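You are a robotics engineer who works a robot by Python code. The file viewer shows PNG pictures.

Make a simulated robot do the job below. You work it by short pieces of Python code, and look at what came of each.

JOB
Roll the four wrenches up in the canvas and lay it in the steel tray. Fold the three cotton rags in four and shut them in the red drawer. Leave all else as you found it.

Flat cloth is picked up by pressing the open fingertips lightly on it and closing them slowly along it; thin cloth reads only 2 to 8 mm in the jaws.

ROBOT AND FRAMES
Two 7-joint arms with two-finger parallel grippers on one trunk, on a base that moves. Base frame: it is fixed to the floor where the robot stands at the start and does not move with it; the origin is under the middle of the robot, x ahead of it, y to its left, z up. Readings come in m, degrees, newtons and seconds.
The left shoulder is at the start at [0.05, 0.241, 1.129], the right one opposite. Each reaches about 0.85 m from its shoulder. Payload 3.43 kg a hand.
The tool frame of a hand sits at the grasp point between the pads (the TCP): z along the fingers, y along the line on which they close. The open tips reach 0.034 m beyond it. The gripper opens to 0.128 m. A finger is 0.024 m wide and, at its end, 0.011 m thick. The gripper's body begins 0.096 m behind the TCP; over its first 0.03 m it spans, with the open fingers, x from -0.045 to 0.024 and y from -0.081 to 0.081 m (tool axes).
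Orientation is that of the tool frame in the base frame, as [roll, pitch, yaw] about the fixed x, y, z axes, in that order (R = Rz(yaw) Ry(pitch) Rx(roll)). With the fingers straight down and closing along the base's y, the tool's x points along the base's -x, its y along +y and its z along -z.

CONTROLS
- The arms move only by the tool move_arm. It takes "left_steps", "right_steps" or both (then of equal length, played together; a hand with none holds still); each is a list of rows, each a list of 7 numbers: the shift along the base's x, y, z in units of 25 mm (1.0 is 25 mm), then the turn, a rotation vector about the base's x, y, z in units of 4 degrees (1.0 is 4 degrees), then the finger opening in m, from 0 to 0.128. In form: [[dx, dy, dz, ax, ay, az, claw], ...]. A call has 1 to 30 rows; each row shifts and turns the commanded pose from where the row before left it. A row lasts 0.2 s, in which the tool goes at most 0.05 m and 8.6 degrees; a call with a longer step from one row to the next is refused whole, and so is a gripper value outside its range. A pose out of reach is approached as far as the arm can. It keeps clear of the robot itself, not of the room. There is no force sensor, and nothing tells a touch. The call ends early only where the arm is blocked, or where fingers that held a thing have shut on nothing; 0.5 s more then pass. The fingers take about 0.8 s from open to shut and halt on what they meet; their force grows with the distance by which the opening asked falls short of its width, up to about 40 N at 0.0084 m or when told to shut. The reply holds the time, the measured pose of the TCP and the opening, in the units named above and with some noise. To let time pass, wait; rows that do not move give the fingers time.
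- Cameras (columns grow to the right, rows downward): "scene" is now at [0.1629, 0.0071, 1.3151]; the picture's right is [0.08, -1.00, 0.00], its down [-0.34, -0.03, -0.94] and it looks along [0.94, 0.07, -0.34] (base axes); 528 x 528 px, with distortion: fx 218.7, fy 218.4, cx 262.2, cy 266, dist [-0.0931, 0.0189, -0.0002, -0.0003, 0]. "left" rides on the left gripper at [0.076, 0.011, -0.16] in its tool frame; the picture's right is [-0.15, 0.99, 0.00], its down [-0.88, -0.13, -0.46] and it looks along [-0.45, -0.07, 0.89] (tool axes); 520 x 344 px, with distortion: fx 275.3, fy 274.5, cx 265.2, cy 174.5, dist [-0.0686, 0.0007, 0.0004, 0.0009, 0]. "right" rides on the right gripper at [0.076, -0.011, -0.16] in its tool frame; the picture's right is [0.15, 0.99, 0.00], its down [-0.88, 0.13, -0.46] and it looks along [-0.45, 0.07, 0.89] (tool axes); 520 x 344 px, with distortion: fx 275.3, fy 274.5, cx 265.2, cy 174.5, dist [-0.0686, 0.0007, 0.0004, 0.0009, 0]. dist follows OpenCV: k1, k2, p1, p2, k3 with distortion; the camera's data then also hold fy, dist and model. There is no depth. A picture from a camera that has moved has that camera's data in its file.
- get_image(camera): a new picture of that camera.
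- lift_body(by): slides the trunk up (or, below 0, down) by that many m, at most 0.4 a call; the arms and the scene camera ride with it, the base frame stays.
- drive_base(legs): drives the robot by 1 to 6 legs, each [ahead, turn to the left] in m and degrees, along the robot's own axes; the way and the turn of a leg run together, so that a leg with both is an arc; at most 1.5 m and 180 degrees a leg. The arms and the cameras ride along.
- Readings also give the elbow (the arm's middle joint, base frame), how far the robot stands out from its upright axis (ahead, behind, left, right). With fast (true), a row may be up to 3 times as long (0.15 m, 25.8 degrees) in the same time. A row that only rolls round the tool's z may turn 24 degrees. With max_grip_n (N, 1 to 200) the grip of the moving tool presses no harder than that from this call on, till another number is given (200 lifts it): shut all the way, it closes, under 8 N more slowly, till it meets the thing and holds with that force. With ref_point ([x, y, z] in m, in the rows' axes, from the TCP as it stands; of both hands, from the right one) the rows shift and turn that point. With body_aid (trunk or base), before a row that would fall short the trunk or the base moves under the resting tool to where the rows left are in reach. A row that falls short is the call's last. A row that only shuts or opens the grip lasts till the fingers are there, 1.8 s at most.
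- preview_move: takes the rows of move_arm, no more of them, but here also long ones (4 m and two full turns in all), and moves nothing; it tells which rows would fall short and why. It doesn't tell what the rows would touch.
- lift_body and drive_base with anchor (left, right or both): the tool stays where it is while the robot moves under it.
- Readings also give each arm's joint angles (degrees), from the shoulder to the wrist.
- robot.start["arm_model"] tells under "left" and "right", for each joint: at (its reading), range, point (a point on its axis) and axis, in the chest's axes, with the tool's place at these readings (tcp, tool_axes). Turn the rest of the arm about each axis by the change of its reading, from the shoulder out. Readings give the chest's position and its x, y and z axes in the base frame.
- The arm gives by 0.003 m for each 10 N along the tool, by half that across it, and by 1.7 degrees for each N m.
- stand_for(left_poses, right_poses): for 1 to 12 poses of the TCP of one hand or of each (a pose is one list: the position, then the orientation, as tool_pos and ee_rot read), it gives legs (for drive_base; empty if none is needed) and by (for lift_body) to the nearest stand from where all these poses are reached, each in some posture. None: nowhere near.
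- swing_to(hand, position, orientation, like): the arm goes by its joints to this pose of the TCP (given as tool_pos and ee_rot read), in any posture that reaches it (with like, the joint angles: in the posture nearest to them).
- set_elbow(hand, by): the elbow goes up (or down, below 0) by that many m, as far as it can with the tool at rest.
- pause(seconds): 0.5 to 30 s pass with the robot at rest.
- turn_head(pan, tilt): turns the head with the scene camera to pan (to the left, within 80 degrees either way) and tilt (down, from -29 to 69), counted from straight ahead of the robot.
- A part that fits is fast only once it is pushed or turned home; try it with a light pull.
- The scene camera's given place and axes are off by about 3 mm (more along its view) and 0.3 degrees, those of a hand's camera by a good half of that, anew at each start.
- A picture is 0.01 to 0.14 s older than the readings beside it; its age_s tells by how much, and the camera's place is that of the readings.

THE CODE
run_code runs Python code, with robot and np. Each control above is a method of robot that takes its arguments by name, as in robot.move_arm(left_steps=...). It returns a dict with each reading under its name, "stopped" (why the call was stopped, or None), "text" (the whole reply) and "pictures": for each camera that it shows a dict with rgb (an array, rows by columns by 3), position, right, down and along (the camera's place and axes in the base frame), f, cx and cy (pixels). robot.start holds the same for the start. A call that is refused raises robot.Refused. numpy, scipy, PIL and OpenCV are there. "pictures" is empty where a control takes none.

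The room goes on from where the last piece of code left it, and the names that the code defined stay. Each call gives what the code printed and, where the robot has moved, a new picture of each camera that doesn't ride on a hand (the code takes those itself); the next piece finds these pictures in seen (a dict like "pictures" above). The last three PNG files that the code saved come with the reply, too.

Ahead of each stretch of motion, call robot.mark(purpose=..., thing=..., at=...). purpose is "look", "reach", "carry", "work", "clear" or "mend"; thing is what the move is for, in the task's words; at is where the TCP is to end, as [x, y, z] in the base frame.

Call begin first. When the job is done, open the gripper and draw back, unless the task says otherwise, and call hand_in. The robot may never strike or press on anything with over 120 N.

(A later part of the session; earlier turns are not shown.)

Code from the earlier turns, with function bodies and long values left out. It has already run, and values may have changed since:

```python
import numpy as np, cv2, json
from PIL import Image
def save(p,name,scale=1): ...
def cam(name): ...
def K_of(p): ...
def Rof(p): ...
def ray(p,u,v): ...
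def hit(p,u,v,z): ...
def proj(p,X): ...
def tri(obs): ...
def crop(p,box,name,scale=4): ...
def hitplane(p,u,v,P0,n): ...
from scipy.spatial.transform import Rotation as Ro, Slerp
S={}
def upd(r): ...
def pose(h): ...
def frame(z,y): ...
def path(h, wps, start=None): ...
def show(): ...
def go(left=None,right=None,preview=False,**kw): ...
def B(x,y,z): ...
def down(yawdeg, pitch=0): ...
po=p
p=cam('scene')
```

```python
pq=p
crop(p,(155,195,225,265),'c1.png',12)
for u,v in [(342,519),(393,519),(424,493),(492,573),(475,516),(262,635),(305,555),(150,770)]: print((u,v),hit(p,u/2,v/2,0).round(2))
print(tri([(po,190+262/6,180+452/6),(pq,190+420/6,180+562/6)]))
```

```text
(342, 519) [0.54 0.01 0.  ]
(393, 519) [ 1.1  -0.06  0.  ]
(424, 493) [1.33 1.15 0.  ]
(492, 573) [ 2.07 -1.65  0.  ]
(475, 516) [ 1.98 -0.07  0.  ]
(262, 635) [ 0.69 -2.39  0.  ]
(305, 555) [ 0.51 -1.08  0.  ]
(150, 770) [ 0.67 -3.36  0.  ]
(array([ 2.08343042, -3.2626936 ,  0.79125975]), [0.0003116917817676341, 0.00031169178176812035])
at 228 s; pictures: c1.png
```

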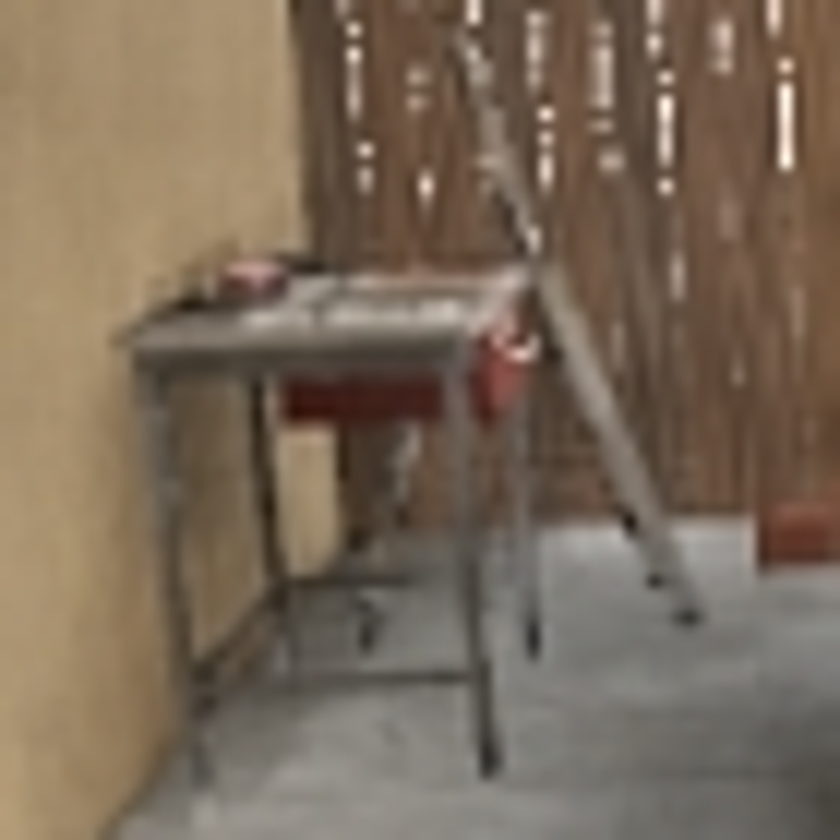

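```python
robot.mark(purpose="reach",thing="the work bench",at=[1.45,-1.6,0.87])
upd(robot.drive_base(legs=[[0.75,0],[1.4,-17],[0.7,0]])); show()
p=cam('scene'); save(p,'s.png',2)
crop(p,(100,170,260,330),'c1.png',6)
crop(p,(260,180,528,420),'c2.png',4)
```

```text
left [1.3817, -1.7586, 0.8694] [180.0, 0.0, -90.0] 0.1279 [68.6, 33.8, -71.5, 120.2, 77.5, -103.9, 82.0] [1.095, -1.819, 1.037]
right [1.6018, -1.7592, 0.87] [179.9, 0.1, -90.1] 0.1276 [79.6, 35.5, -83.3, 120.3, 82.8, -94.7, 84.1] [1.898, -1.811, 1.084]
t 242.1 base [1.494, -2.1223, 90.0] stopped None [0.41, 0.28, 0.46, 0.46] [-0.3, 0.101]
at 242 s; pictures: scene, s.png, c1.png, c2.png
```

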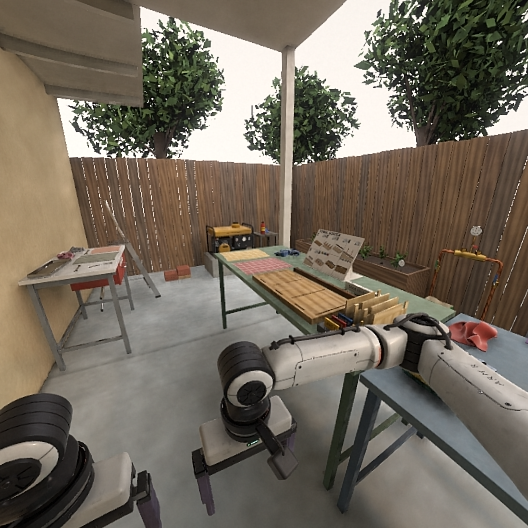

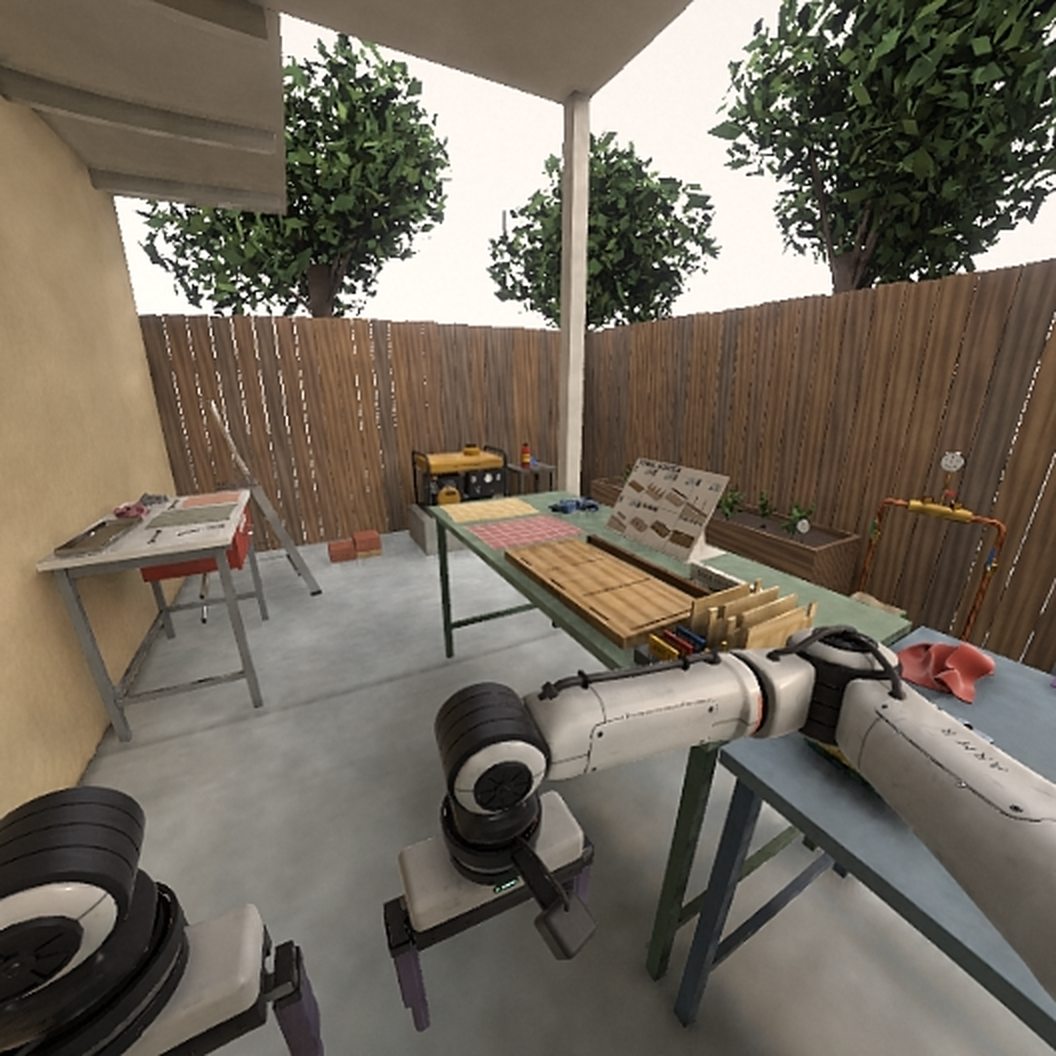

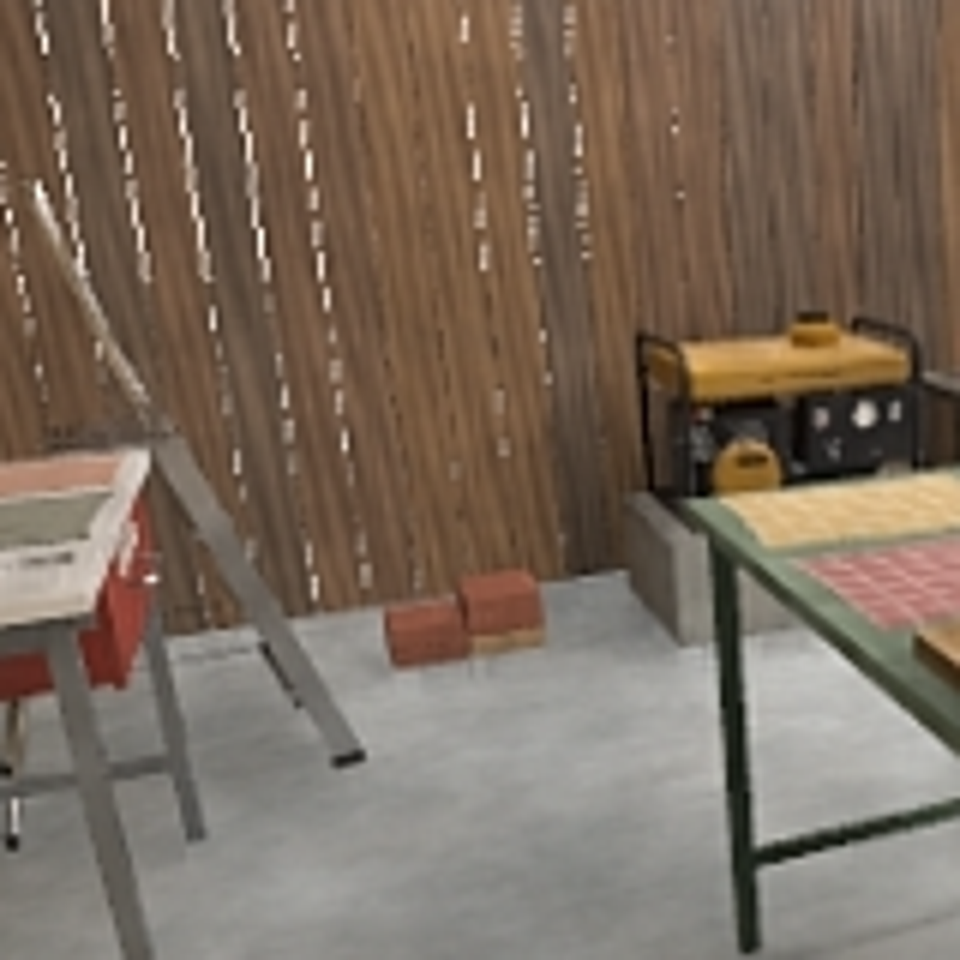

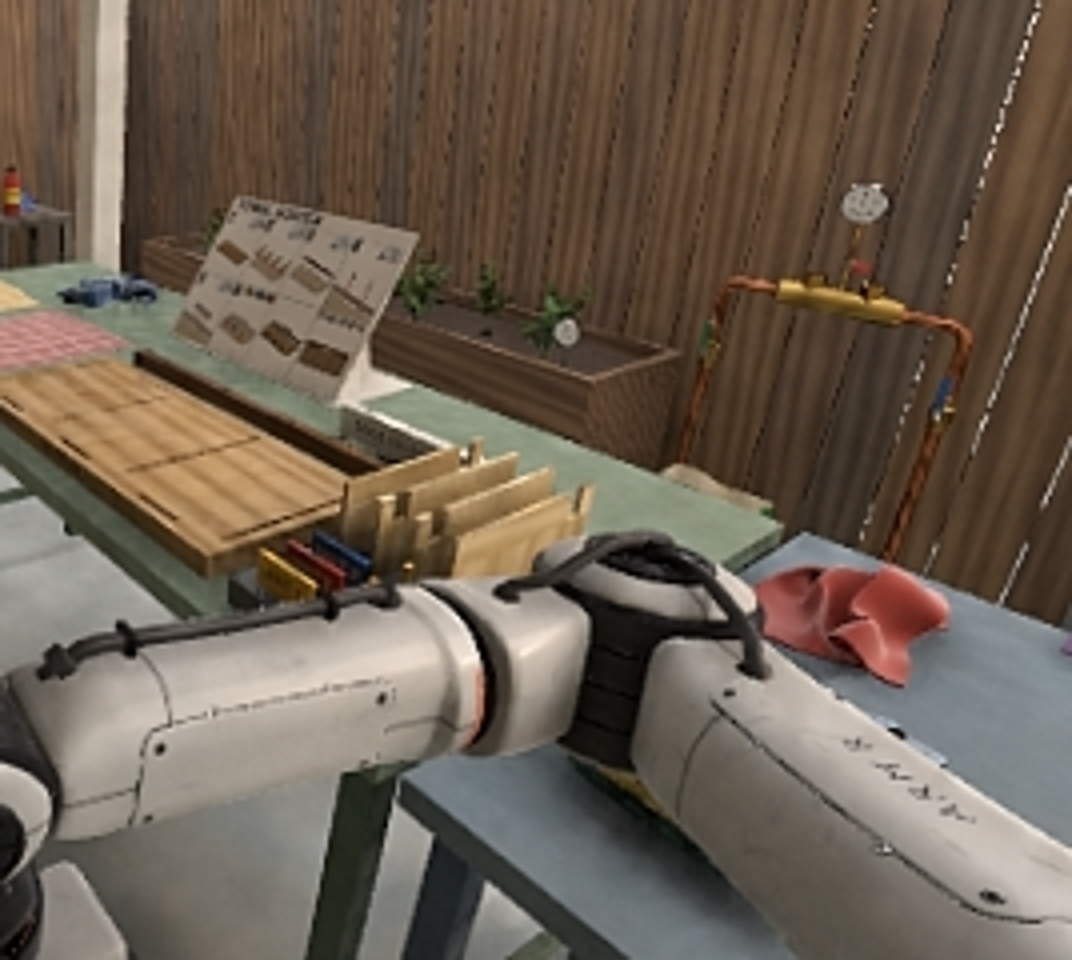

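```python
ps=p
crop(p,(10,230,140,310),'c1.png',8)
for n,(u,v) in dict(legSW=(124,741),legSE=(257,707),legNE=(265,619),legNW=(169,638),greenleg=(449,657),greenleg2=(655,978),ladder=(316,594),brick=(332,562),block=(427,554)).items(): print(n,hit(p,u/2,v/2,0).round(3))
print('SEcorner',tri([(pq,155+470/12,195+335/12),(ps,229/2,543/2)]))
print('SWcorner',tri([(pq,155+115/12,195+343/12),(ps,37/2,566/2)]))
print('greenNW',tri([(pq,190+268/6,180+243/6),(ps,100+682/6,170+502/6)]))
for z in(0.8,0.85,0.9):
    print(z,[hit(p,u/2,v/2,z).round(3) for u,v in[(229,543),(249,490),(37,566)]])
```

```text
legSW [ 0.593 -0.113  0.   ]
legSE [ 1.095 -0.085  0.   ]
legNE [ 1.057  0.798 -0.   ]
legNW [0.543 0.767 0.   ]
greenleg [ 1.996 -0.045  0.   ]
greenleg2 [ 2.06  -1.579  0.   ]
ladder [1.359 1.049 0.   ]
brick [1.485 1.636 0.   ]
block [2.239 1.493 0.   ]
SEcorner (array([ 1.14504802, -0.14786107,  0.78973538]), [0.008330235216033023, 0.008330235216033039])
SWcorner (array([ 0.55165037, -0.13966765,  0.79221836]), [0.002627133278513158, 0.0026271332785130887])
greenNW (array([ 1.9501885 , -0.01244096,  0.80424658]), [0.002741914280931556, 0.002741914280931488])
0.8 [array([ 1.162, -0.188,  0.8  ]), array([1.106, 0.832, 0.8  ]), array([ 0.572, -0.174,  0.8  ])]
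0.85 [array([ 1.197, -0.359,  0.85 ]), array([1.147, 0.562, 0.85 ]), array([ 0.664, -0.346,  0.85 ])]
0.9 [array([ 1.233, -0.531,  0.9  ]), array([1.188, 0.292, 0.9  ]), array([ 0.757, -0.519,  0.9  ])]
at 242 s; pictures: c1.png
```

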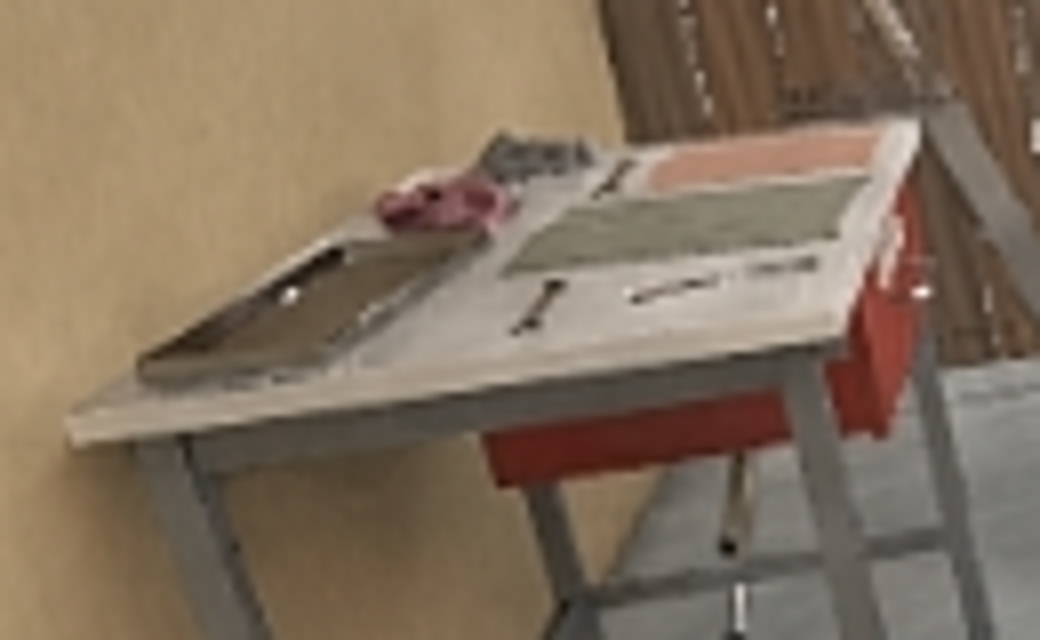

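```python
robot.mark(purpose="reach",thing="the work bench",at=[1.55,-0.05,0.97])
upd(robot.turn_head(pan=35,tilt=30))
upd(robot.lift_body(by=0.1))
upd(robot.drive_base(legs=[[0.85,-3],[0.85,3]])); show()
p=cam('scene'); save(p,'s.png',2)
```

```text
left [1.4318, -0.0636, 0.9694] [-180.0, 0.0, -90.3] 0.1279 [68.8, 33.8, -71.5, 120.2, 77.7, -104.0, 82.1] [1.145, -0.121, 1.137]
right [1.6519, -0.0651, 0.9702] [179.9, 0.2, -90.4] 0.1276 [79.8, 35.5, -83.3, 120.3, 83.0, -94.7, 84.2] [1.947, -0.117, 1.183]
t 254.2 base [1.5407, -0.4226, 89.9] stopped None [0.41, 0.28, 0.46, 0.46] [-0.399, 0.002]
at 254 s; pictures: scene, s.png
```

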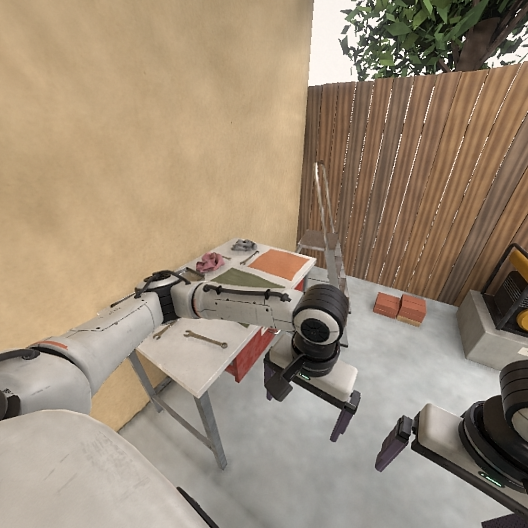

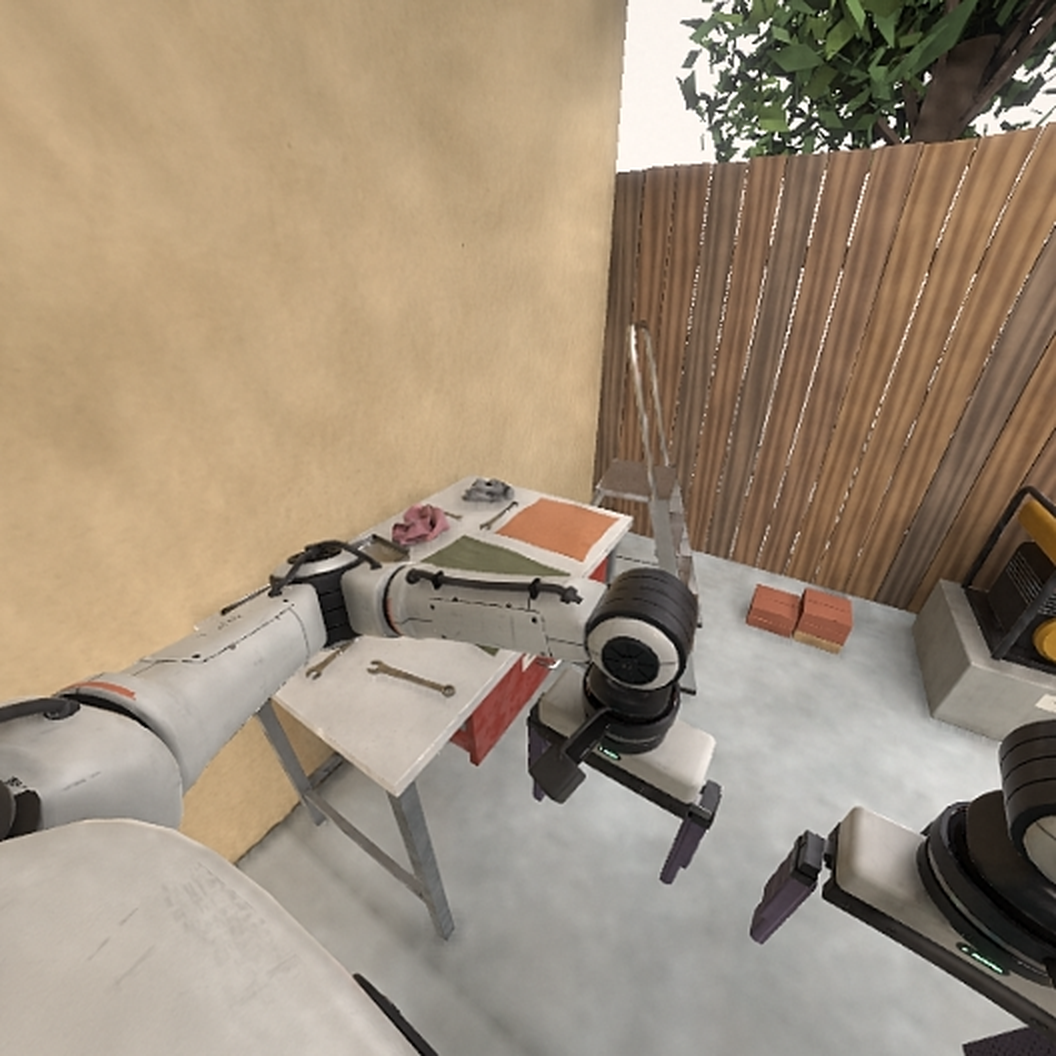

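```python
pt=p
print('SE',tri([(ps,229/2,543/2),(pt,397/2,792/2)]))
print('NE',tri([(ps,249/2,490/2),(pt,633/2,517/2)]))
print([hit(pt,u/2,v/2,0.79).round(3) for u,v in[(397,792),(633,517),(466,476),(272,696)]])
print('ladder foot',hit(pt,695/2,693/2,0), 'leg',hit(pt,448/2,938/2,0))
a=cam('left');b=cam('right');save(a,'l.png',1.5);save(b,'r.png',1.5)
crop(pt,(170,225,330,305),'c1.png',6)
```

```text
SE (array([ 1.14784976, -0.11128483,  0.77654616]), [0.002382643361780572, 0.002382643361780108])
NE (array([1.1090484 , 0.82327196, 0.80087406]), [0.0015214160975186614, 0.00152141609751872])
[array([ 1.158, -0.115,  0.79 ]), array([1.104, 0.842, 0.79 ]), array([0.488, 0.795, 0.79 ]), array([ 0.855, -0.132,  0.79 ])]
ladder foot [1.39522625 1.04338834 0.        ] leg [ 1.12158831 -0.08801573  0.        ]
at 254 s; pictures: l.png, r.png, c1.png
```

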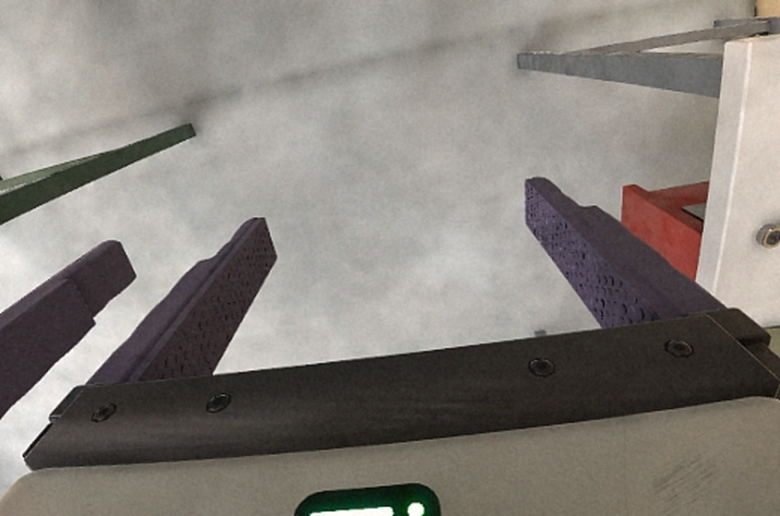

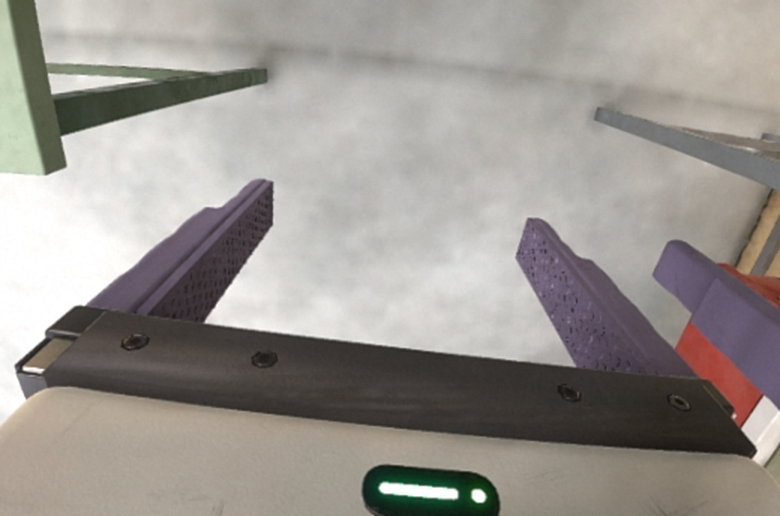

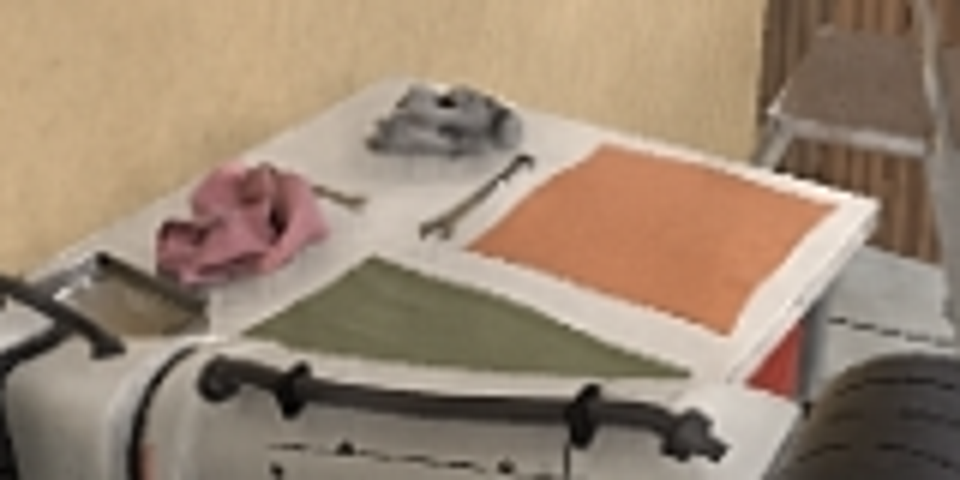

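```python
robot.mark(purpose="reach",thing="the work bench",at=[1.25,0.35,1.0])
upd(robot.drive_base(legs=[[0.78,-2],[0,95]]))
hd=S['robot x, y, heading'][2]
go(left=[(B(0.36,0.36,1.0),down(hd),None,10)],right=[(B(0.36,-0.36,1.0),down(hd),None,10)])
upd(robot.turn_head(pan=0,tilt=48)); show()
p=cam('scene'); save(p,'s.png',2)
a=cam('left');b=cam('right');save(a,'l.png',1.5);save(b,'r.png',1.5)
```

```text
left [1.2173, -0.0368, 1.0005] [180.0, 0.0, 2.6] 0.1279 [67.8, 79.7, -64.0, 122.3, 88.9, -95.6, 41.7] [1.461, -0.21, 1.208]
right [1.1842, 0.6812, 1.0003] [179.9, 0.2, 2.5] 0.1276 [78.0, 80.4, -75.2, 122.2, 89.9, -93.4, 41.6] [1.414, 0.876, 1.218]
t 266.7 base [1.561, 0.3391, -177.4] stopped None [0.41, 0.28, 0.61, 0.61] [-0.399, 0.002]
at 267 s; pictures: scene, s.png, l.png, r.png
```

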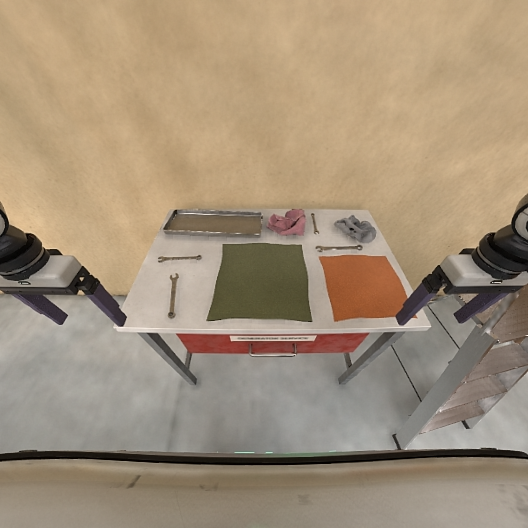

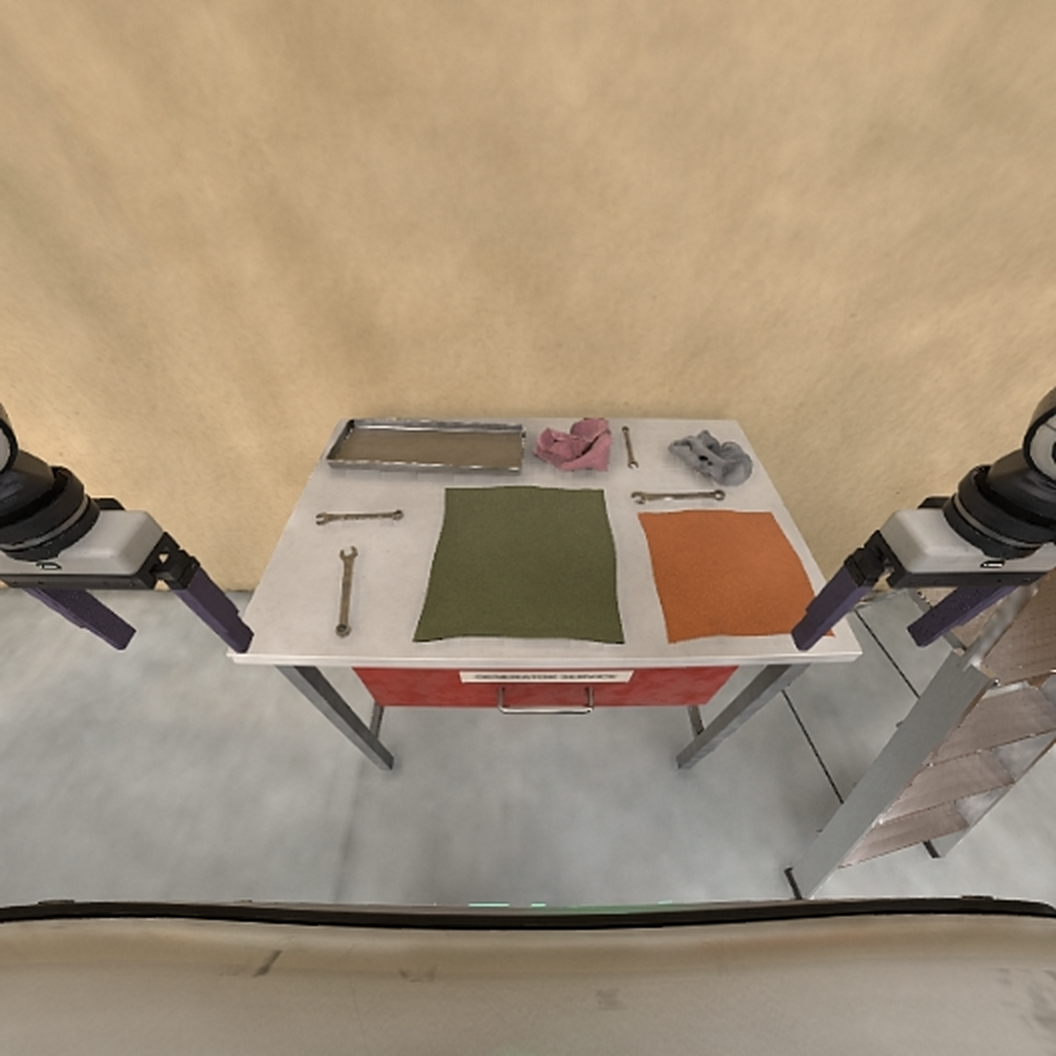

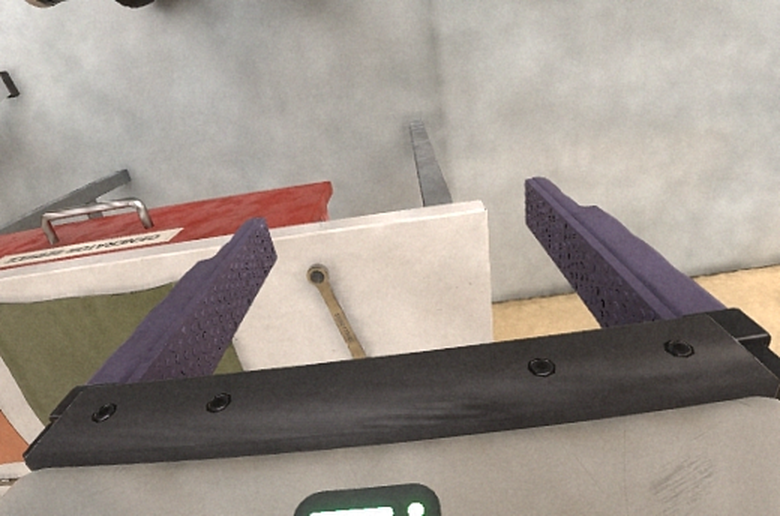

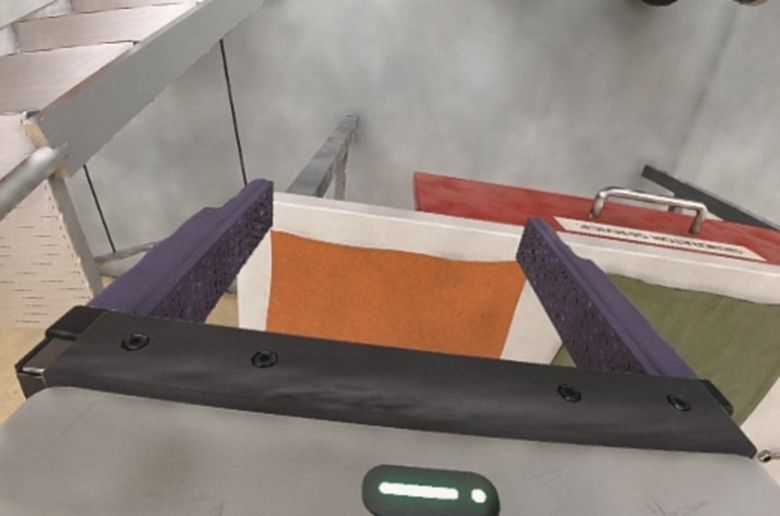

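```python
def camavg(name,n=6):
    ps_=[cam(name) for _ in range(n)]
    q=dict(ps_[-1]); q['rgb']=np.mean([x['rgb'].astype(float) for x in ps_],0)
    for k in('position','right','down','along'): q[k]=np.mean([x[k] for x in ps_],0)
    return q
p0=camavg('scene');a0=camavg('left');b0=camavg('right')
crop(p0,(105,195,275,345),'c1.png',6)
crop(p0,(265,195,435,345),'c2.png',6)
crop(p0,(170,315,380,375),'c3.png',5)
print('FL',tri([(p0,229/2,654/2),(a0,485/1.5,209/1.5)]))
print('ring',tri([(p0,343/2,630/2),(a0,317/1.5,274/1.5)]))
print('orangeFL',tri([(p0,668/2,642/2),(b0,527/1.5,262/1.5)]))
print('orangeFR',tri([(p0,835/2,636/2),(b0,272/1.5,231/1.5)]))
print('drawerBL',tri([(p0,380/2,706/2),(a0,330/1.5,182/1.5)]))
print('drawerBR',tri([(p0,706/2,704/2),(b0,415/1.5,172/1.5)]))
print('hL',tri([(p0,503/2,710/2),(a0,137/1.5,205/1.5),(b0,700/1.5,208/1.5)]))
print('hR',tri([(p0,589/2,710/2),(a0,47/1.5,218/1.5),(b0,603/1.5,193/1.5)]))
```

```text
FL (array([ 1.15696646, -0.10969882,  0.80234962]), [0.0014337633210220215, 0.0014337633210218766])
ring (array([1.11112502, 0.05399443, 0.81256873]), [0.0007752459237099844, 0.000775245923710132])
orangeFL (array([1.09515557, 0.53023531, 0.78790118]), [0.0006254646428099628, 0.0006254646428097267])
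orangeFR (array([1.08795655, 0.78423045, 0.80287001]), [0.00028556285276900656, 0.0002855628527693947])
drawerBL (array([1.1463961 , 0.06572765, 0.60966807]), [0.00022390322572244563, 0.0002239032257225061])
drawerBR (array([1.11612823, 0.64452377, 0.59872888]), [0.000854345782710638, 0.0008543457827108158])
hL (array([1.16731751, 0.29130509, 0.68893048]), [0.004404751194239798, 0.0030174329416531244, 0.002523257643603715])
hR (array([1.1620117 , 0.42395893, 0.68833942]), [0.0032242166964773023, 0.0024322508829240142, 0.003105027483141652])
at 267 s; pictures: c1.png, c2.png, c3.png
```

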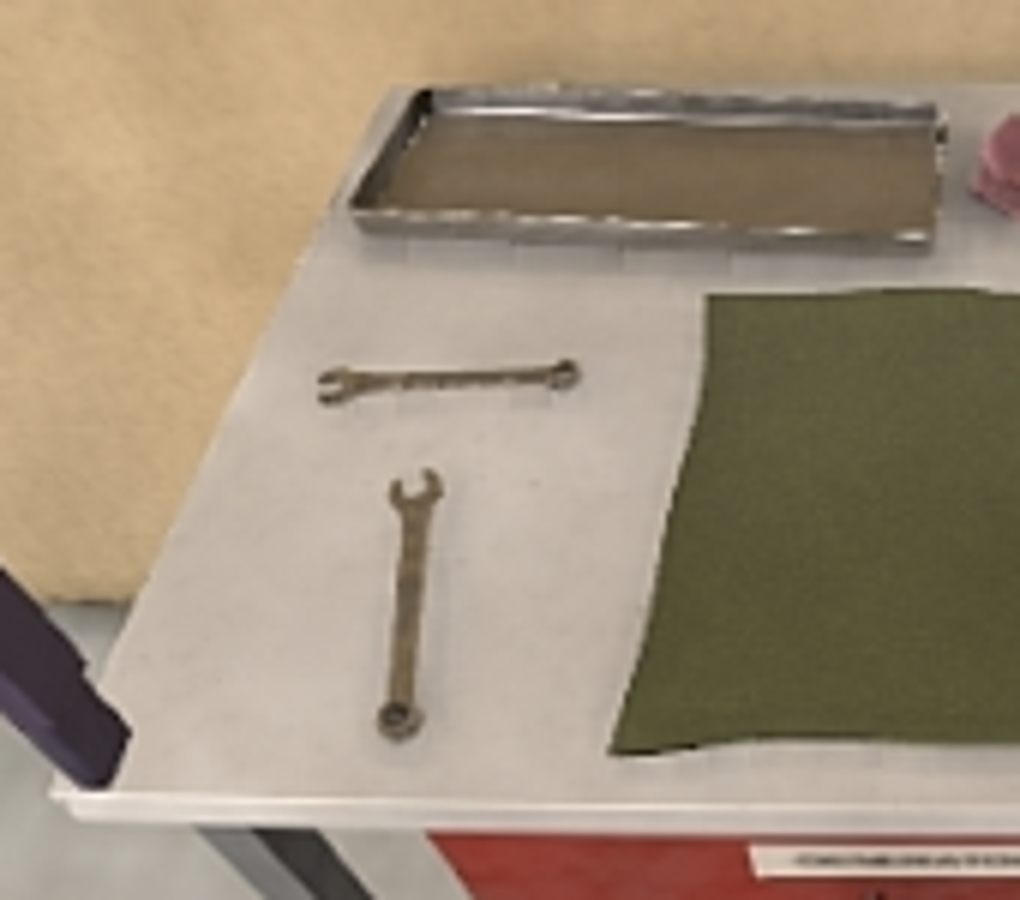

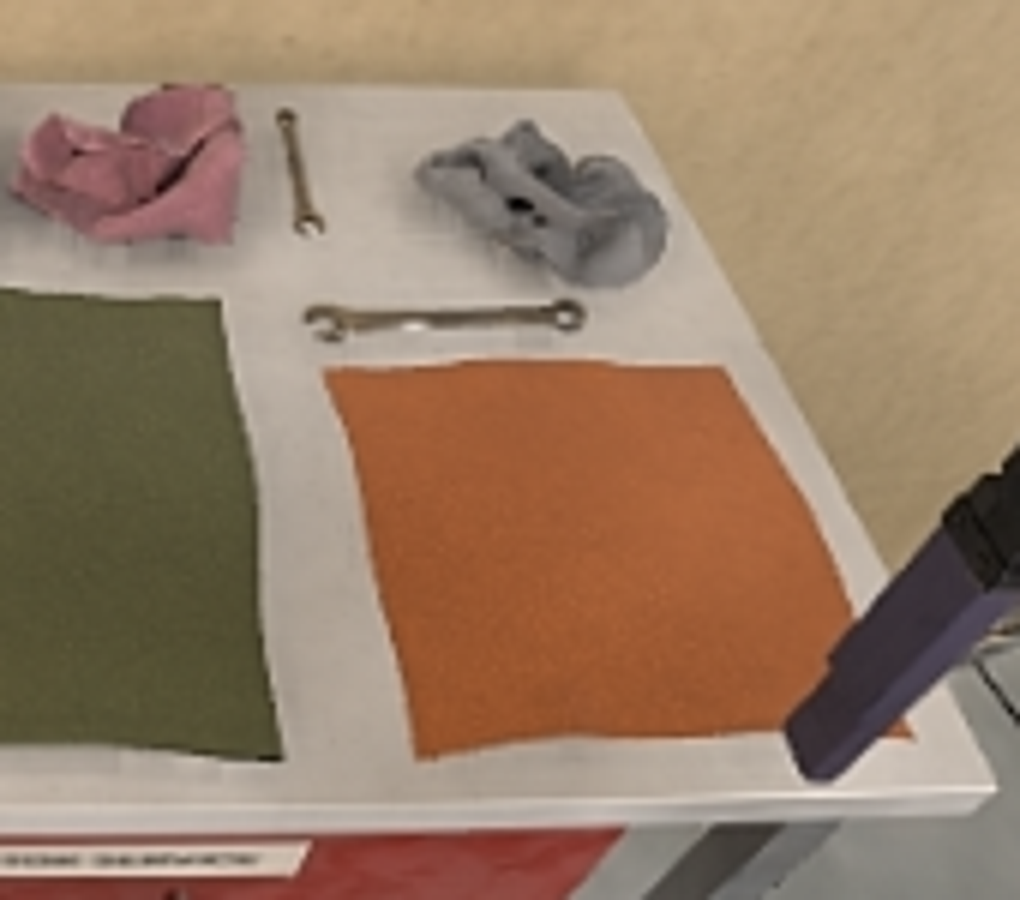

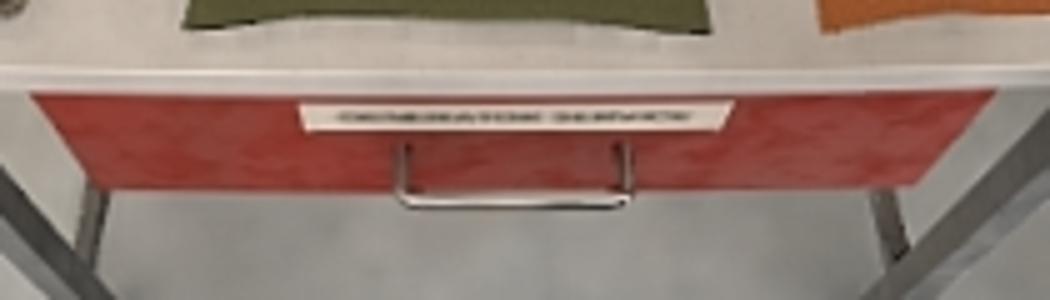

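```python
ZT=0.802
FL=hit(p0,105+50/6,195+790/6,ZT);FR=hit(p0,265+995/6,195+787/6,ZT);BL=hit(p0,105+393/6,195+86/6,ZT);BR=hit(p0,265+617/6,195+92/6,ZT)
print(FL,FR,BL,BR,np.linalg.norm(FL-FR),np.linalg.norm(FL-BL),np.linalg.norm(BL-BR))
el=(FL-FR+BL-BR);el/=np.linalg.norm(el);ea=np.cross(el,[0,0,1.]);O=(FL+FR)/2
HD=np.degrees(np.arctan2(ea[1],ea[0]));print(HD,O)
RT=np.array([ea,el,[0,0,1]]).T
def W(a,l,h=0): return O+RT@np.array([a,l,h],float)
def T(X): return RT.T@(np.array(X,float)-O)
def plan(p,name,a=(-0.05,0.65),l=(-0.52,0.52),h=0,res=1100,grid=0.05,marks=()):
    s=res/(l[1]-l[0]); Wd=res; Ht=int((a[1]-a[0])*s)
    uu,vv=np.meshgrid(np.arange(Wd),np.arange(Ht))
    L=l[1]-uu/s; A=a[1]-vv/s
    X=O+A[...,None]*ea+L[...,None]*el+np.array([0,0,h])
    c=(X-p['position'])@Rof(p); x=c[...,0]/c[...,2];y=c[...,1]/c[...,2]
    k1,k2,p1,p2,k3=p['dist'];r2=x*x+y*y;f=1+k1*r2+k2*r2**2
    mx=p['f']*(x*f+2*p1*x*y+p2*(r2+2*x*x))+p['cx'];my=p['fy']*(y*f+p1*(r2+2*y*y)+2*p2*x*y)+p['cy']
    bad=(c[...,2]<=0)|(r2>3.5); mx[bad]=-10
    im=cv2.remap(np.asarray(p['rgb']).astype(np.float32),mx.astype(np.float32),my.astype(np.float32),cv2.INTER_CUBIC)
    im=np.clip(im,0,255).astype(np.uint8); raw=im.copy()
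    if grid:
        ov=im.copy()
        for g in np.arange(np.ceil(a[0]/grid)*grid,a[1],grid):
            v=int(round((a[1]-g)*s));cv2.line(ov,(0,v),(Wd,v),(0,255,255),1)
        for g in np.arange(np.ceil(l[0]/grid)*grid,l[1],grid):
            u=int(round((l[1]-g)*s));cv2.line(ov,(u,0),(u,Ht),(0,255,255),1)
        im=cv2.addWeighted(im,0.75,ov,0.25,0)
        for g in np.arange(np.ceil(a[0]/grid)*grid,a[1],grid): cv2.putText(im,'%.2f'%g,(2,int((a[1]-g)*s)-2),0,0.42,(0,0,255),1)
        for g in np.arange(np.ceil(l[0]/grid)*grid,l[1],grid): cv2.putText(im,'%.2f'%g,(int((l[1]-g)*s)+2,12),0,0.42,(0,0,255),1)
    for m in marks: cv2.drawMarker(im,(int((l[1]-m[1])*s),int((a[1]-m[0])*s)),(255,0,0),cv2.MARKER_CROSS,10,1)
    if name: Image.fromarray(im).save(name)
    return raw
plan(p0,'plan.png')
print(T([*S['robot x, y, heading'][:2],0]),[T(x).round(3) for x in(FL,FR,BL,BR)])
print(T([1.1673,0.2913,0.689]),T([1.162,0.424,0.688]),T([1.1464,0.0657,0.605]),T([1.116,0.6445,0.6]))
```

```text
[ 1.15450925 -0.1143096   0.802     ] [1.11391881 0.81587164 0.802     ] [ 0.556855   -0.13887166  0.802     ] [0.52112318 0.79057655 0.802     ] 0.9310664524924477 0.5981587482623791 0.9301347967345616
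-177.64980571984756 [1.13421403 0.35078102 0.802     ]
[-0.42594798  0.02917246 -0.802     ] [array([-0.001,  0.466,  0.   ]), array([ 0.001, -0.466,  0.   ]), array([0.597, 0.466, 0.   ]), array([ 0.595, -0.465,  0.   ])]
[-0.030619    0.06078775 -0.113     ] [-0.0307651  -0.07201797 -0.114     ] [-0.00048537  0.28534094 -0.197     ] [ 0.00615414 -0.29421882 -0.202     ]
at 267 s; pictures: plan.png
```

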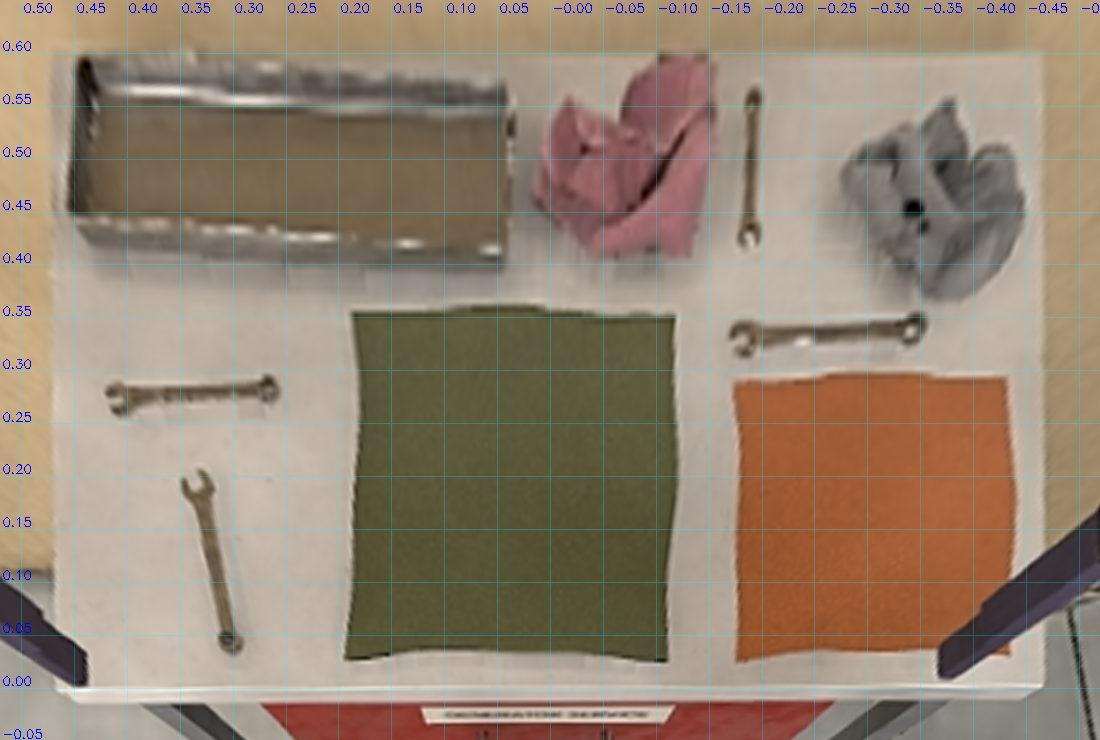

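```python
from scipy.optimize import least_squares
AM=robot.start['arm_model']
def fk(h,q,allp=False):
    m=AM[h];R=np.eye(3);t=np.zeros(3);pts=[]
    for i in range(7):
        ax=np.array(m['axis'][i],float);ax/=np.linalg.norm(ax);pt=np.array(m['point'][i])
        pts.append(R@pt+t)
        Ri=Ro.from_rotvec(ax*np.radians(q[i]-m['at'][i])).as_matrix()
        t=t+R@(pt-Ri@pt);R=R@Ri
    P=R@np.array(m['tcp'])+t;Rt=R@np.array(m['tool_axes']).T
    return (P,Rt,pts) if allp else (P,Rt)
def chest(): return np.array(S['chest position']),np.array(S['chest axes']).T
for h in('left','right'):
    c,Rc=chest();P,Rt=fk(h,S[h+'_joint angles']);print(c+Rc@P,S[h+'_tool_pos'])
def ik(h,P,R,q0,c=None,Rc=None):
    if c is None: c,Rc=chest()
    Pl=Rc.T@(np.array(P)-c);Rl=Rc.T@R.as_matrix();rg=np.array(AM[h]['range'])
    q0=np.clip(q0,rg[:,0]+1.01,rg[:,1]-1.01)
    def f(q):
        p_,r_=fk(h,q);return np.r_[(p_-Pl)*1000,np.degrees(Ro.from_matrix(r_@Rl.T).as_rotvec())*3,(q-q0)*0.004]
    s=least_squares(f,q0,bounds=(rg[:,0]+1,rg[:,1]-1),max_nfev=60);e=f(s.x)
    return s.x,np.linalg.norm(e[:3]),np.linalg.norm(e[3:6])/3,c+Rc@fk(h,s.x,True)[2][3]
def ori(yaw=0,ta=0,tl=0):
    # fingers down; yaw about vertical (0: closing along the bench's length, camera toward me); ta tips the fingers ahead, tl to the left
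    return Ro.from_rotvec(-el*np.radians(ta))*Ro.from_rotvec(ea*np.radians(tl))*down(HD+yaw)
tests=[('left',(0.04,0.11,0.034),ori(-90)),('right',(0.04,-0.04,0.034),ori(90)),('left',(0.04,0.11,0.034),ori(-90,-25)),('left',(0.35,0.11,0.034),ori(-90)),('right',(0.35,-0.04,0.034),ori(90)),
('left',(0.47,0.30,0.05),ori(-90,25)),('right',(0.47,0.17,0.05),ori(90,25)),('right',(0.47,0.17,0.05),ori(90,40)),('right',(0.47,-0.19,0.034),ori(0,25)),('right',(0.43,-0.35,0.06),ori(0,25)),('right',(0.335,-0.26,0.034),ori(90)),('left',(0.277,0.335,0.034),ori(-90)),('left',(0.04,-0.19,0.034),ori(-90)),('left',(0.28,-0.19,0.034),ori(-90)),('right',(0.04,-0.42,0.034),ori(90))]
for ab,zs in[(-0.30,1.229),(-0.26,1.229),(-0.26,1.17),(-0.22,1.229)]:
    c=W(ab,0.029,zs-ZT);print(ab,zs)
    for h,P,R in tests:
        q,e,er,elb=ik(h,W(*P),R,S[h+'_joint angles'],c,RT);print('  ',h,P,round(e,1),round(er,1),q.round(0),T(elb).round(2))
```

```text
[ 1.21721589 -0.03735831  1.00049002] [1.2173, -0.0368, 1.0005]
[1.18424539 0.68091084 1.00035363] [1.1842, 0.6812, 1.0003]
-0.3 1.229
   left (0.04, 0.11, 0.034) 0.0 0.0 [ 63.  30. -91. 114.  62. -86.  -5.] [-0.    0.41  0.3 ]
   right (0.04, -0.04, 0.034) 0.0 0.0 [ 68.  27. -97. 113.  65. -82.  -2.] [ 0.01 -0.34  0.32]
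   left (0.04, 0.11, 0.034) 0.0 0.0 [ 60.  24. -82.  91.  85. -96. -24.] [0.   0.38 0.28]
   left (0.35, 0.11, 0.034) 10.8 4.7 [ 75. -11. -93.   8.  87. -71. -71.] [0.04 0.19 0.35]
   right (0.35, -0.04, 0.034) 12.0 5.2 [ 75. -12. -92.   7.  86. -70. -70.] [ 0.04 -0.13  0.35]
   left (0.47, 0.3, 0.05) 15.7 5.0 [ 73.   6. -76.   8.  74. -45. -88.] [0.05 0.28 0.34]
   right (0.47, 0.17, 0.05) 79.0 19.8 [ 71. -22. -90.  13.  58. -35. -44.] [ 0.01 -0.08  0.33]
   right (0.47, 0.17, 0.05) 68.8 14.5 [ 68. -22. -90.  15.  40. -30. -31.] [ 0.01 -0.08  0.32]
   right (0.47, -0.19, 0.034) 18.3 5.6 [ 72.   2. -79.   7.  73. -43.   8.] [ 0.05 -0.2   0.33]
   right (0.43, -0.35, 0.06) 2.1 0.7 [ 74.  17. -78.   8.  86. -51. -12.] [ 0.04 -0.28  0.35]
   right (0.335, -0.26, 0.034) 0.0 0.0 [ 74.  14. -84.  20.  83. -76. -84.] [ 0.04 -0.27  0.34]
   left (0.277, 0.335, 0.034) 0.0 0.0 [ 69.  35. -80.  58.  76. -79. -67.] [-0.    0.43  0.33]
   left (0.04, -0.19, 0.034) 10.0 4.5 [ 61. -22. -90.  63.  61. -83.  -4.] [-0.    0.14  0.29]
   left (0.28, -0.19, 0.034) 50.0 19.4 [ 70. -22. -90.  31.  73. -59. -35.] [0.01 0.14 0.33]
   right (0.04, -0.42, 0.034) 0.0 0.0 [ 62.  85. -90. 108.  78. -64. -64.] [-0.21 -0.52  0.41]
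-0.26 1.229
   left (0.04, 0.11, 0.034) 0.0 0.0 [ 61.  30. -93. 121.  59. -88.   2.] [0.03 0.41 0.29]
   right (0.04, -0.04, 0.034) 0.0 0.0 [ 67.  27. -99. 120.  62. -84.   5.] [ 0.05 -0.34  0.31]
   left (0.04, 0.11, 0.034) 0.0 0.0 [ 58.  26. -83. 100.  84. -94. -17.] [0.03 0.39 0.28]
   left (0.35, 0.11, 0.034) 0.0 0.0 [ 73.  -3. -82.  26.  75. -78. -61.] [0.09 0.24 0.34]
   right (0.35, -0.04, 0.034) 0.0 0.0 [ 74.  -6. -87.  22.  80. -77. -62.] [ 0.08 -0.16  0.34]
   left (0.47, 0.3, 0.05) 0.0 0.0 [ 72.  15. -80.  26.  73. -52. -77.] [0.08 0.33 0.34]
   right (0.47, 0.17, 0.05) 56.3 16.1 [ 71. -22. -90.  16.  57. -41. -41.] [ 0.05 -0.08  0.33]
   right (0.47, 0.17, 0.05) 45.0 11.3 [ 67. -22. -90.  19.  37. -36. -27.] [ 0.05 -0.08  0.32]
   right (0.47, -0.19, 0.034) 0.0 0.0 [ 72.   8. -85.  20.  75. -50.  16.] [ 0.09 -0.23  0.33]
   right (0.43, -0.35, 0.06) 0.0 0.0 [ 71.  36. -81.  45.  75. -53.  11.] [ 0.04 -0.38  0.34]
   right (0.335, -0.26, 0.034) 0.0 0.0 [ 72.  29. -86.  50.  81. -76. -69.] [ 0.06 -0.35  0.34]
   left (0.277, 0.335, 0.034) 0.0 0.0 [ 66.  42. -80.  72.  75. -79. -60.] [0.01 0.46 0.33]
   left (0.04, -0.19, 0.034) 8.8 4.0 [ 58. -22. -90.  69.  57. -87.   1.] [0.03 0.14 0.28]
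   left (0.28, -0.19, 0.034) 39.1 15.8 [ 70. -22. -90.  35.  72. -63. -31.] [0.05 0.14 0.33]
   right (0.04, -0.42, 0.034) 0.0 0.0 [ 61.  91. -93. 115.  76. -61. -63.] [-0.2  -0.52  0.42]
-0.26 1.17
   left (0.04, 0.11, 0.034) 0.0 0.0 [ 66.  31. -88. 126.  68. -94.   4.] [0.04 0.41 0.26]
   right (0.04, -0.04, 0.034) 0.0 0.0 [ 72.  28. -94. 125.  70. -89.   7.] [ 0.06 -0.34  0.28]
   left (0.04, 0.11, 0.034) 0.0 0.0 [ 63.  27. -80. 105.  90. -99. -12.] [0.04 0.4  0.24]
   left (0.35, 0.11, 0.034) 0.0 0.0 [ 77.   2. -82.  37.  76. -85. -55.] [0.09 0.26 0.3 ]
   right (0.35, -0.04, 0.034) 0.0 0.0 [ 79.   0. -87.  35.  81. -83. -55.] [ 0.09 -0.19  0.31]
   left (0.47, 0.3, 0.05) 0.0 0.0 [ 77.  21. -81.  38.  71. -59. -71.] [0.08 0.36 0.3 ]
   right (0.47, 0.17, 0.05) 46.0 14.9 [ 77. -22. -90.  18.  61. -47. -42.] [ 0.06 -0.08  0.3 ]
   right (0.47, 0.17, 0.05) 33.1 9.8 [ 73. -22. -90.  22.  43. -43. -29.] [ 0.06 -0.08  0.29]
   right (0.47, -0.19, 0.034) 0.0 0.0 [ 76.  15. -83.  36.  69. -58.  24.] [ 0.09 -0.27  0.3 ]
   right (0.43, -0.35, 0.06) 0.0 0.0 [ 76.  39. -80.  52.  75. -60.  14.] [ 0.03 -0.39  0.31]
   right (0.335, -0.26, 0.034) 0.0 0.0 [ 77.  33. -85.  57.  82. -83. -66.] [ 0.06 -0.36  0.31]
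   left (0.277, 0.335, 0.034) 0.0 0.0 [ 71.  45. -78.  77.  77. -86. -58.] [0.01 0.47 0.3 ]
   left (0.04, -0.19, 0.034) 8.7 4.0 [ 69. -22. -90.  74.  68. -88.   5.] [0.05 0.14 0.27]
   left (0.28, -0.19, 0.034) 34.2 14.5 [ 77. -22. -90.  37.  78. -69. -30.] [0.06 0.14 0.31]
   right (0.04, -0.42, 0.034) 0.0 0.0 [ 66.  96. -88. 120.  81. -70. -65.] [-0.22 -0.52  0.37]
-0.22 1.229
   left (0.04, 0.11, 0.034) 0.0 0.0 [ 59.  30. -96. 127.  56. -90.   8.] [0.07 0.41 0.28]
   right (0.04, -0.04, 0.034) 0.0 0.0 [  65.   27. -101.  126.   59.  -86.   12.] [ 0.09 -0.34  0.3 ]
   left (0.04, 0.11, 0.034) 0.0 0.0 [ 56.  28. -86. 108.  83. -92. -11.] [0.07 0.4  0.27]
   left (0.35, 0.11, 0.034) 0.0 0.0 [  80.    8. -105.   52.   92.  -71.  -45.] [0.13 0.29 0.37]
   right (0.35, -0.04, 0.034) 0.0 0.0 [ 73.   7. -90.  50.  78. -78. -46.] [ 0.13 -0.23  0.34]
   left (0.47, 0.3, 0.05) 0.0 0.0 [ 70.  29. -84.  52.  66. -55. -61.] [0.1  0.4  0.33]
   right (0.47, 0.17, 0.05) 37.2 12.0 [ 71. -22. -90.  20.  55. -47. -37.] [ 0.09 -0.08  0.33]
   right (0.47, 0.17, 0.05) 25.7 7.7 [ 67. -22. -90.  24.  34. -44. -23.] [ 0.09 -0.08  0.32]
   right (0.47, -0.19, 0.034) 0.0 0.0 [ 70.  22. -86.  50.  64. -54.  35.] [ 0.11 -0.31  0.33]
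   right (0.43, -0.35, 0.06) 0.0 0.0 [ 68.  45. -81.  63.  70. -53.  21.] [ 0.05 -0.42  0.34]
   right (0.335, -0.26, 0.034) 0.0 0.0 [ 71.  38. -87.  67.  80. -76. -60.] [ 0.07 -0.39  0.35]
   left (0.277, 0.335, 0.034) 0.0 0.0 [ 64.  49. -80.  85.  74. -79. -54.] [0.03 0.49 0.33]
   left (0.04, -0.19, 0.034) 8.8 4.0 [ 53. -22. -90.  75.  53. -90.   6.] [0.05 0.14 0.26]
   left (0.28, -0.19, 0.034) 30.0 12.6 [ 69. -22. -90.  40.  70. -68. -26.] [0.09 0.14 0.33]
   right (0.04, -0.42, 0.034) 0.0 0.0 [ 59.  98. -95. 121.  73. -57. -62.] [-0.19 -0.52  0.44]
at 267 s; pictures: none, as the robot has not moved
```

```python
print(T(p0['position']),[T(hit(p0,262,451,z)).round(3) for z in(0,0.7,1.0)])
robot.mark(purpose="reach",thing="wrenches",at=W(0.12,0.32,0.17).tolist())
go(left=[(W(-0.086,0.32,0.17),ori(10),0.04,12)],right=[(W(-0.03,-0.26,0.17),ori(92),0.04,12)]); show()
b=cam('right');save(b,'r.png',1.5)
```

```text
[-0.27425146  0.03085324  0.569     ] [array([-0.277,  0.032, -0.802]), array([-0.275,  0.031, -0.102]), array([-0.275,  0.031,  0.198])]
left [1.233, 0.0342, 0.9713] [179.9, 0.2, 12.5] 0.0394 [66.9, 71.6, -69.0, 130.4, 83.8, -93.9, 67.2] [1.423, -0.198, 1.189]
right [1.1526, 0.6119, 0.9721] [180.0, -0.2, 94.6] 0.0404 [77.5, 65.7, -79.2, 118.4, 85.0, -92.0, -39.9] [1.342, 0.844, 1.2]
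t 269.6 base [1.561, 0.3391, -177.4] stopped None [0.46, 0.28, 0.6, 0.58] [-0.399, 0.002]
at 270 s; pictures: scene, r.png
```

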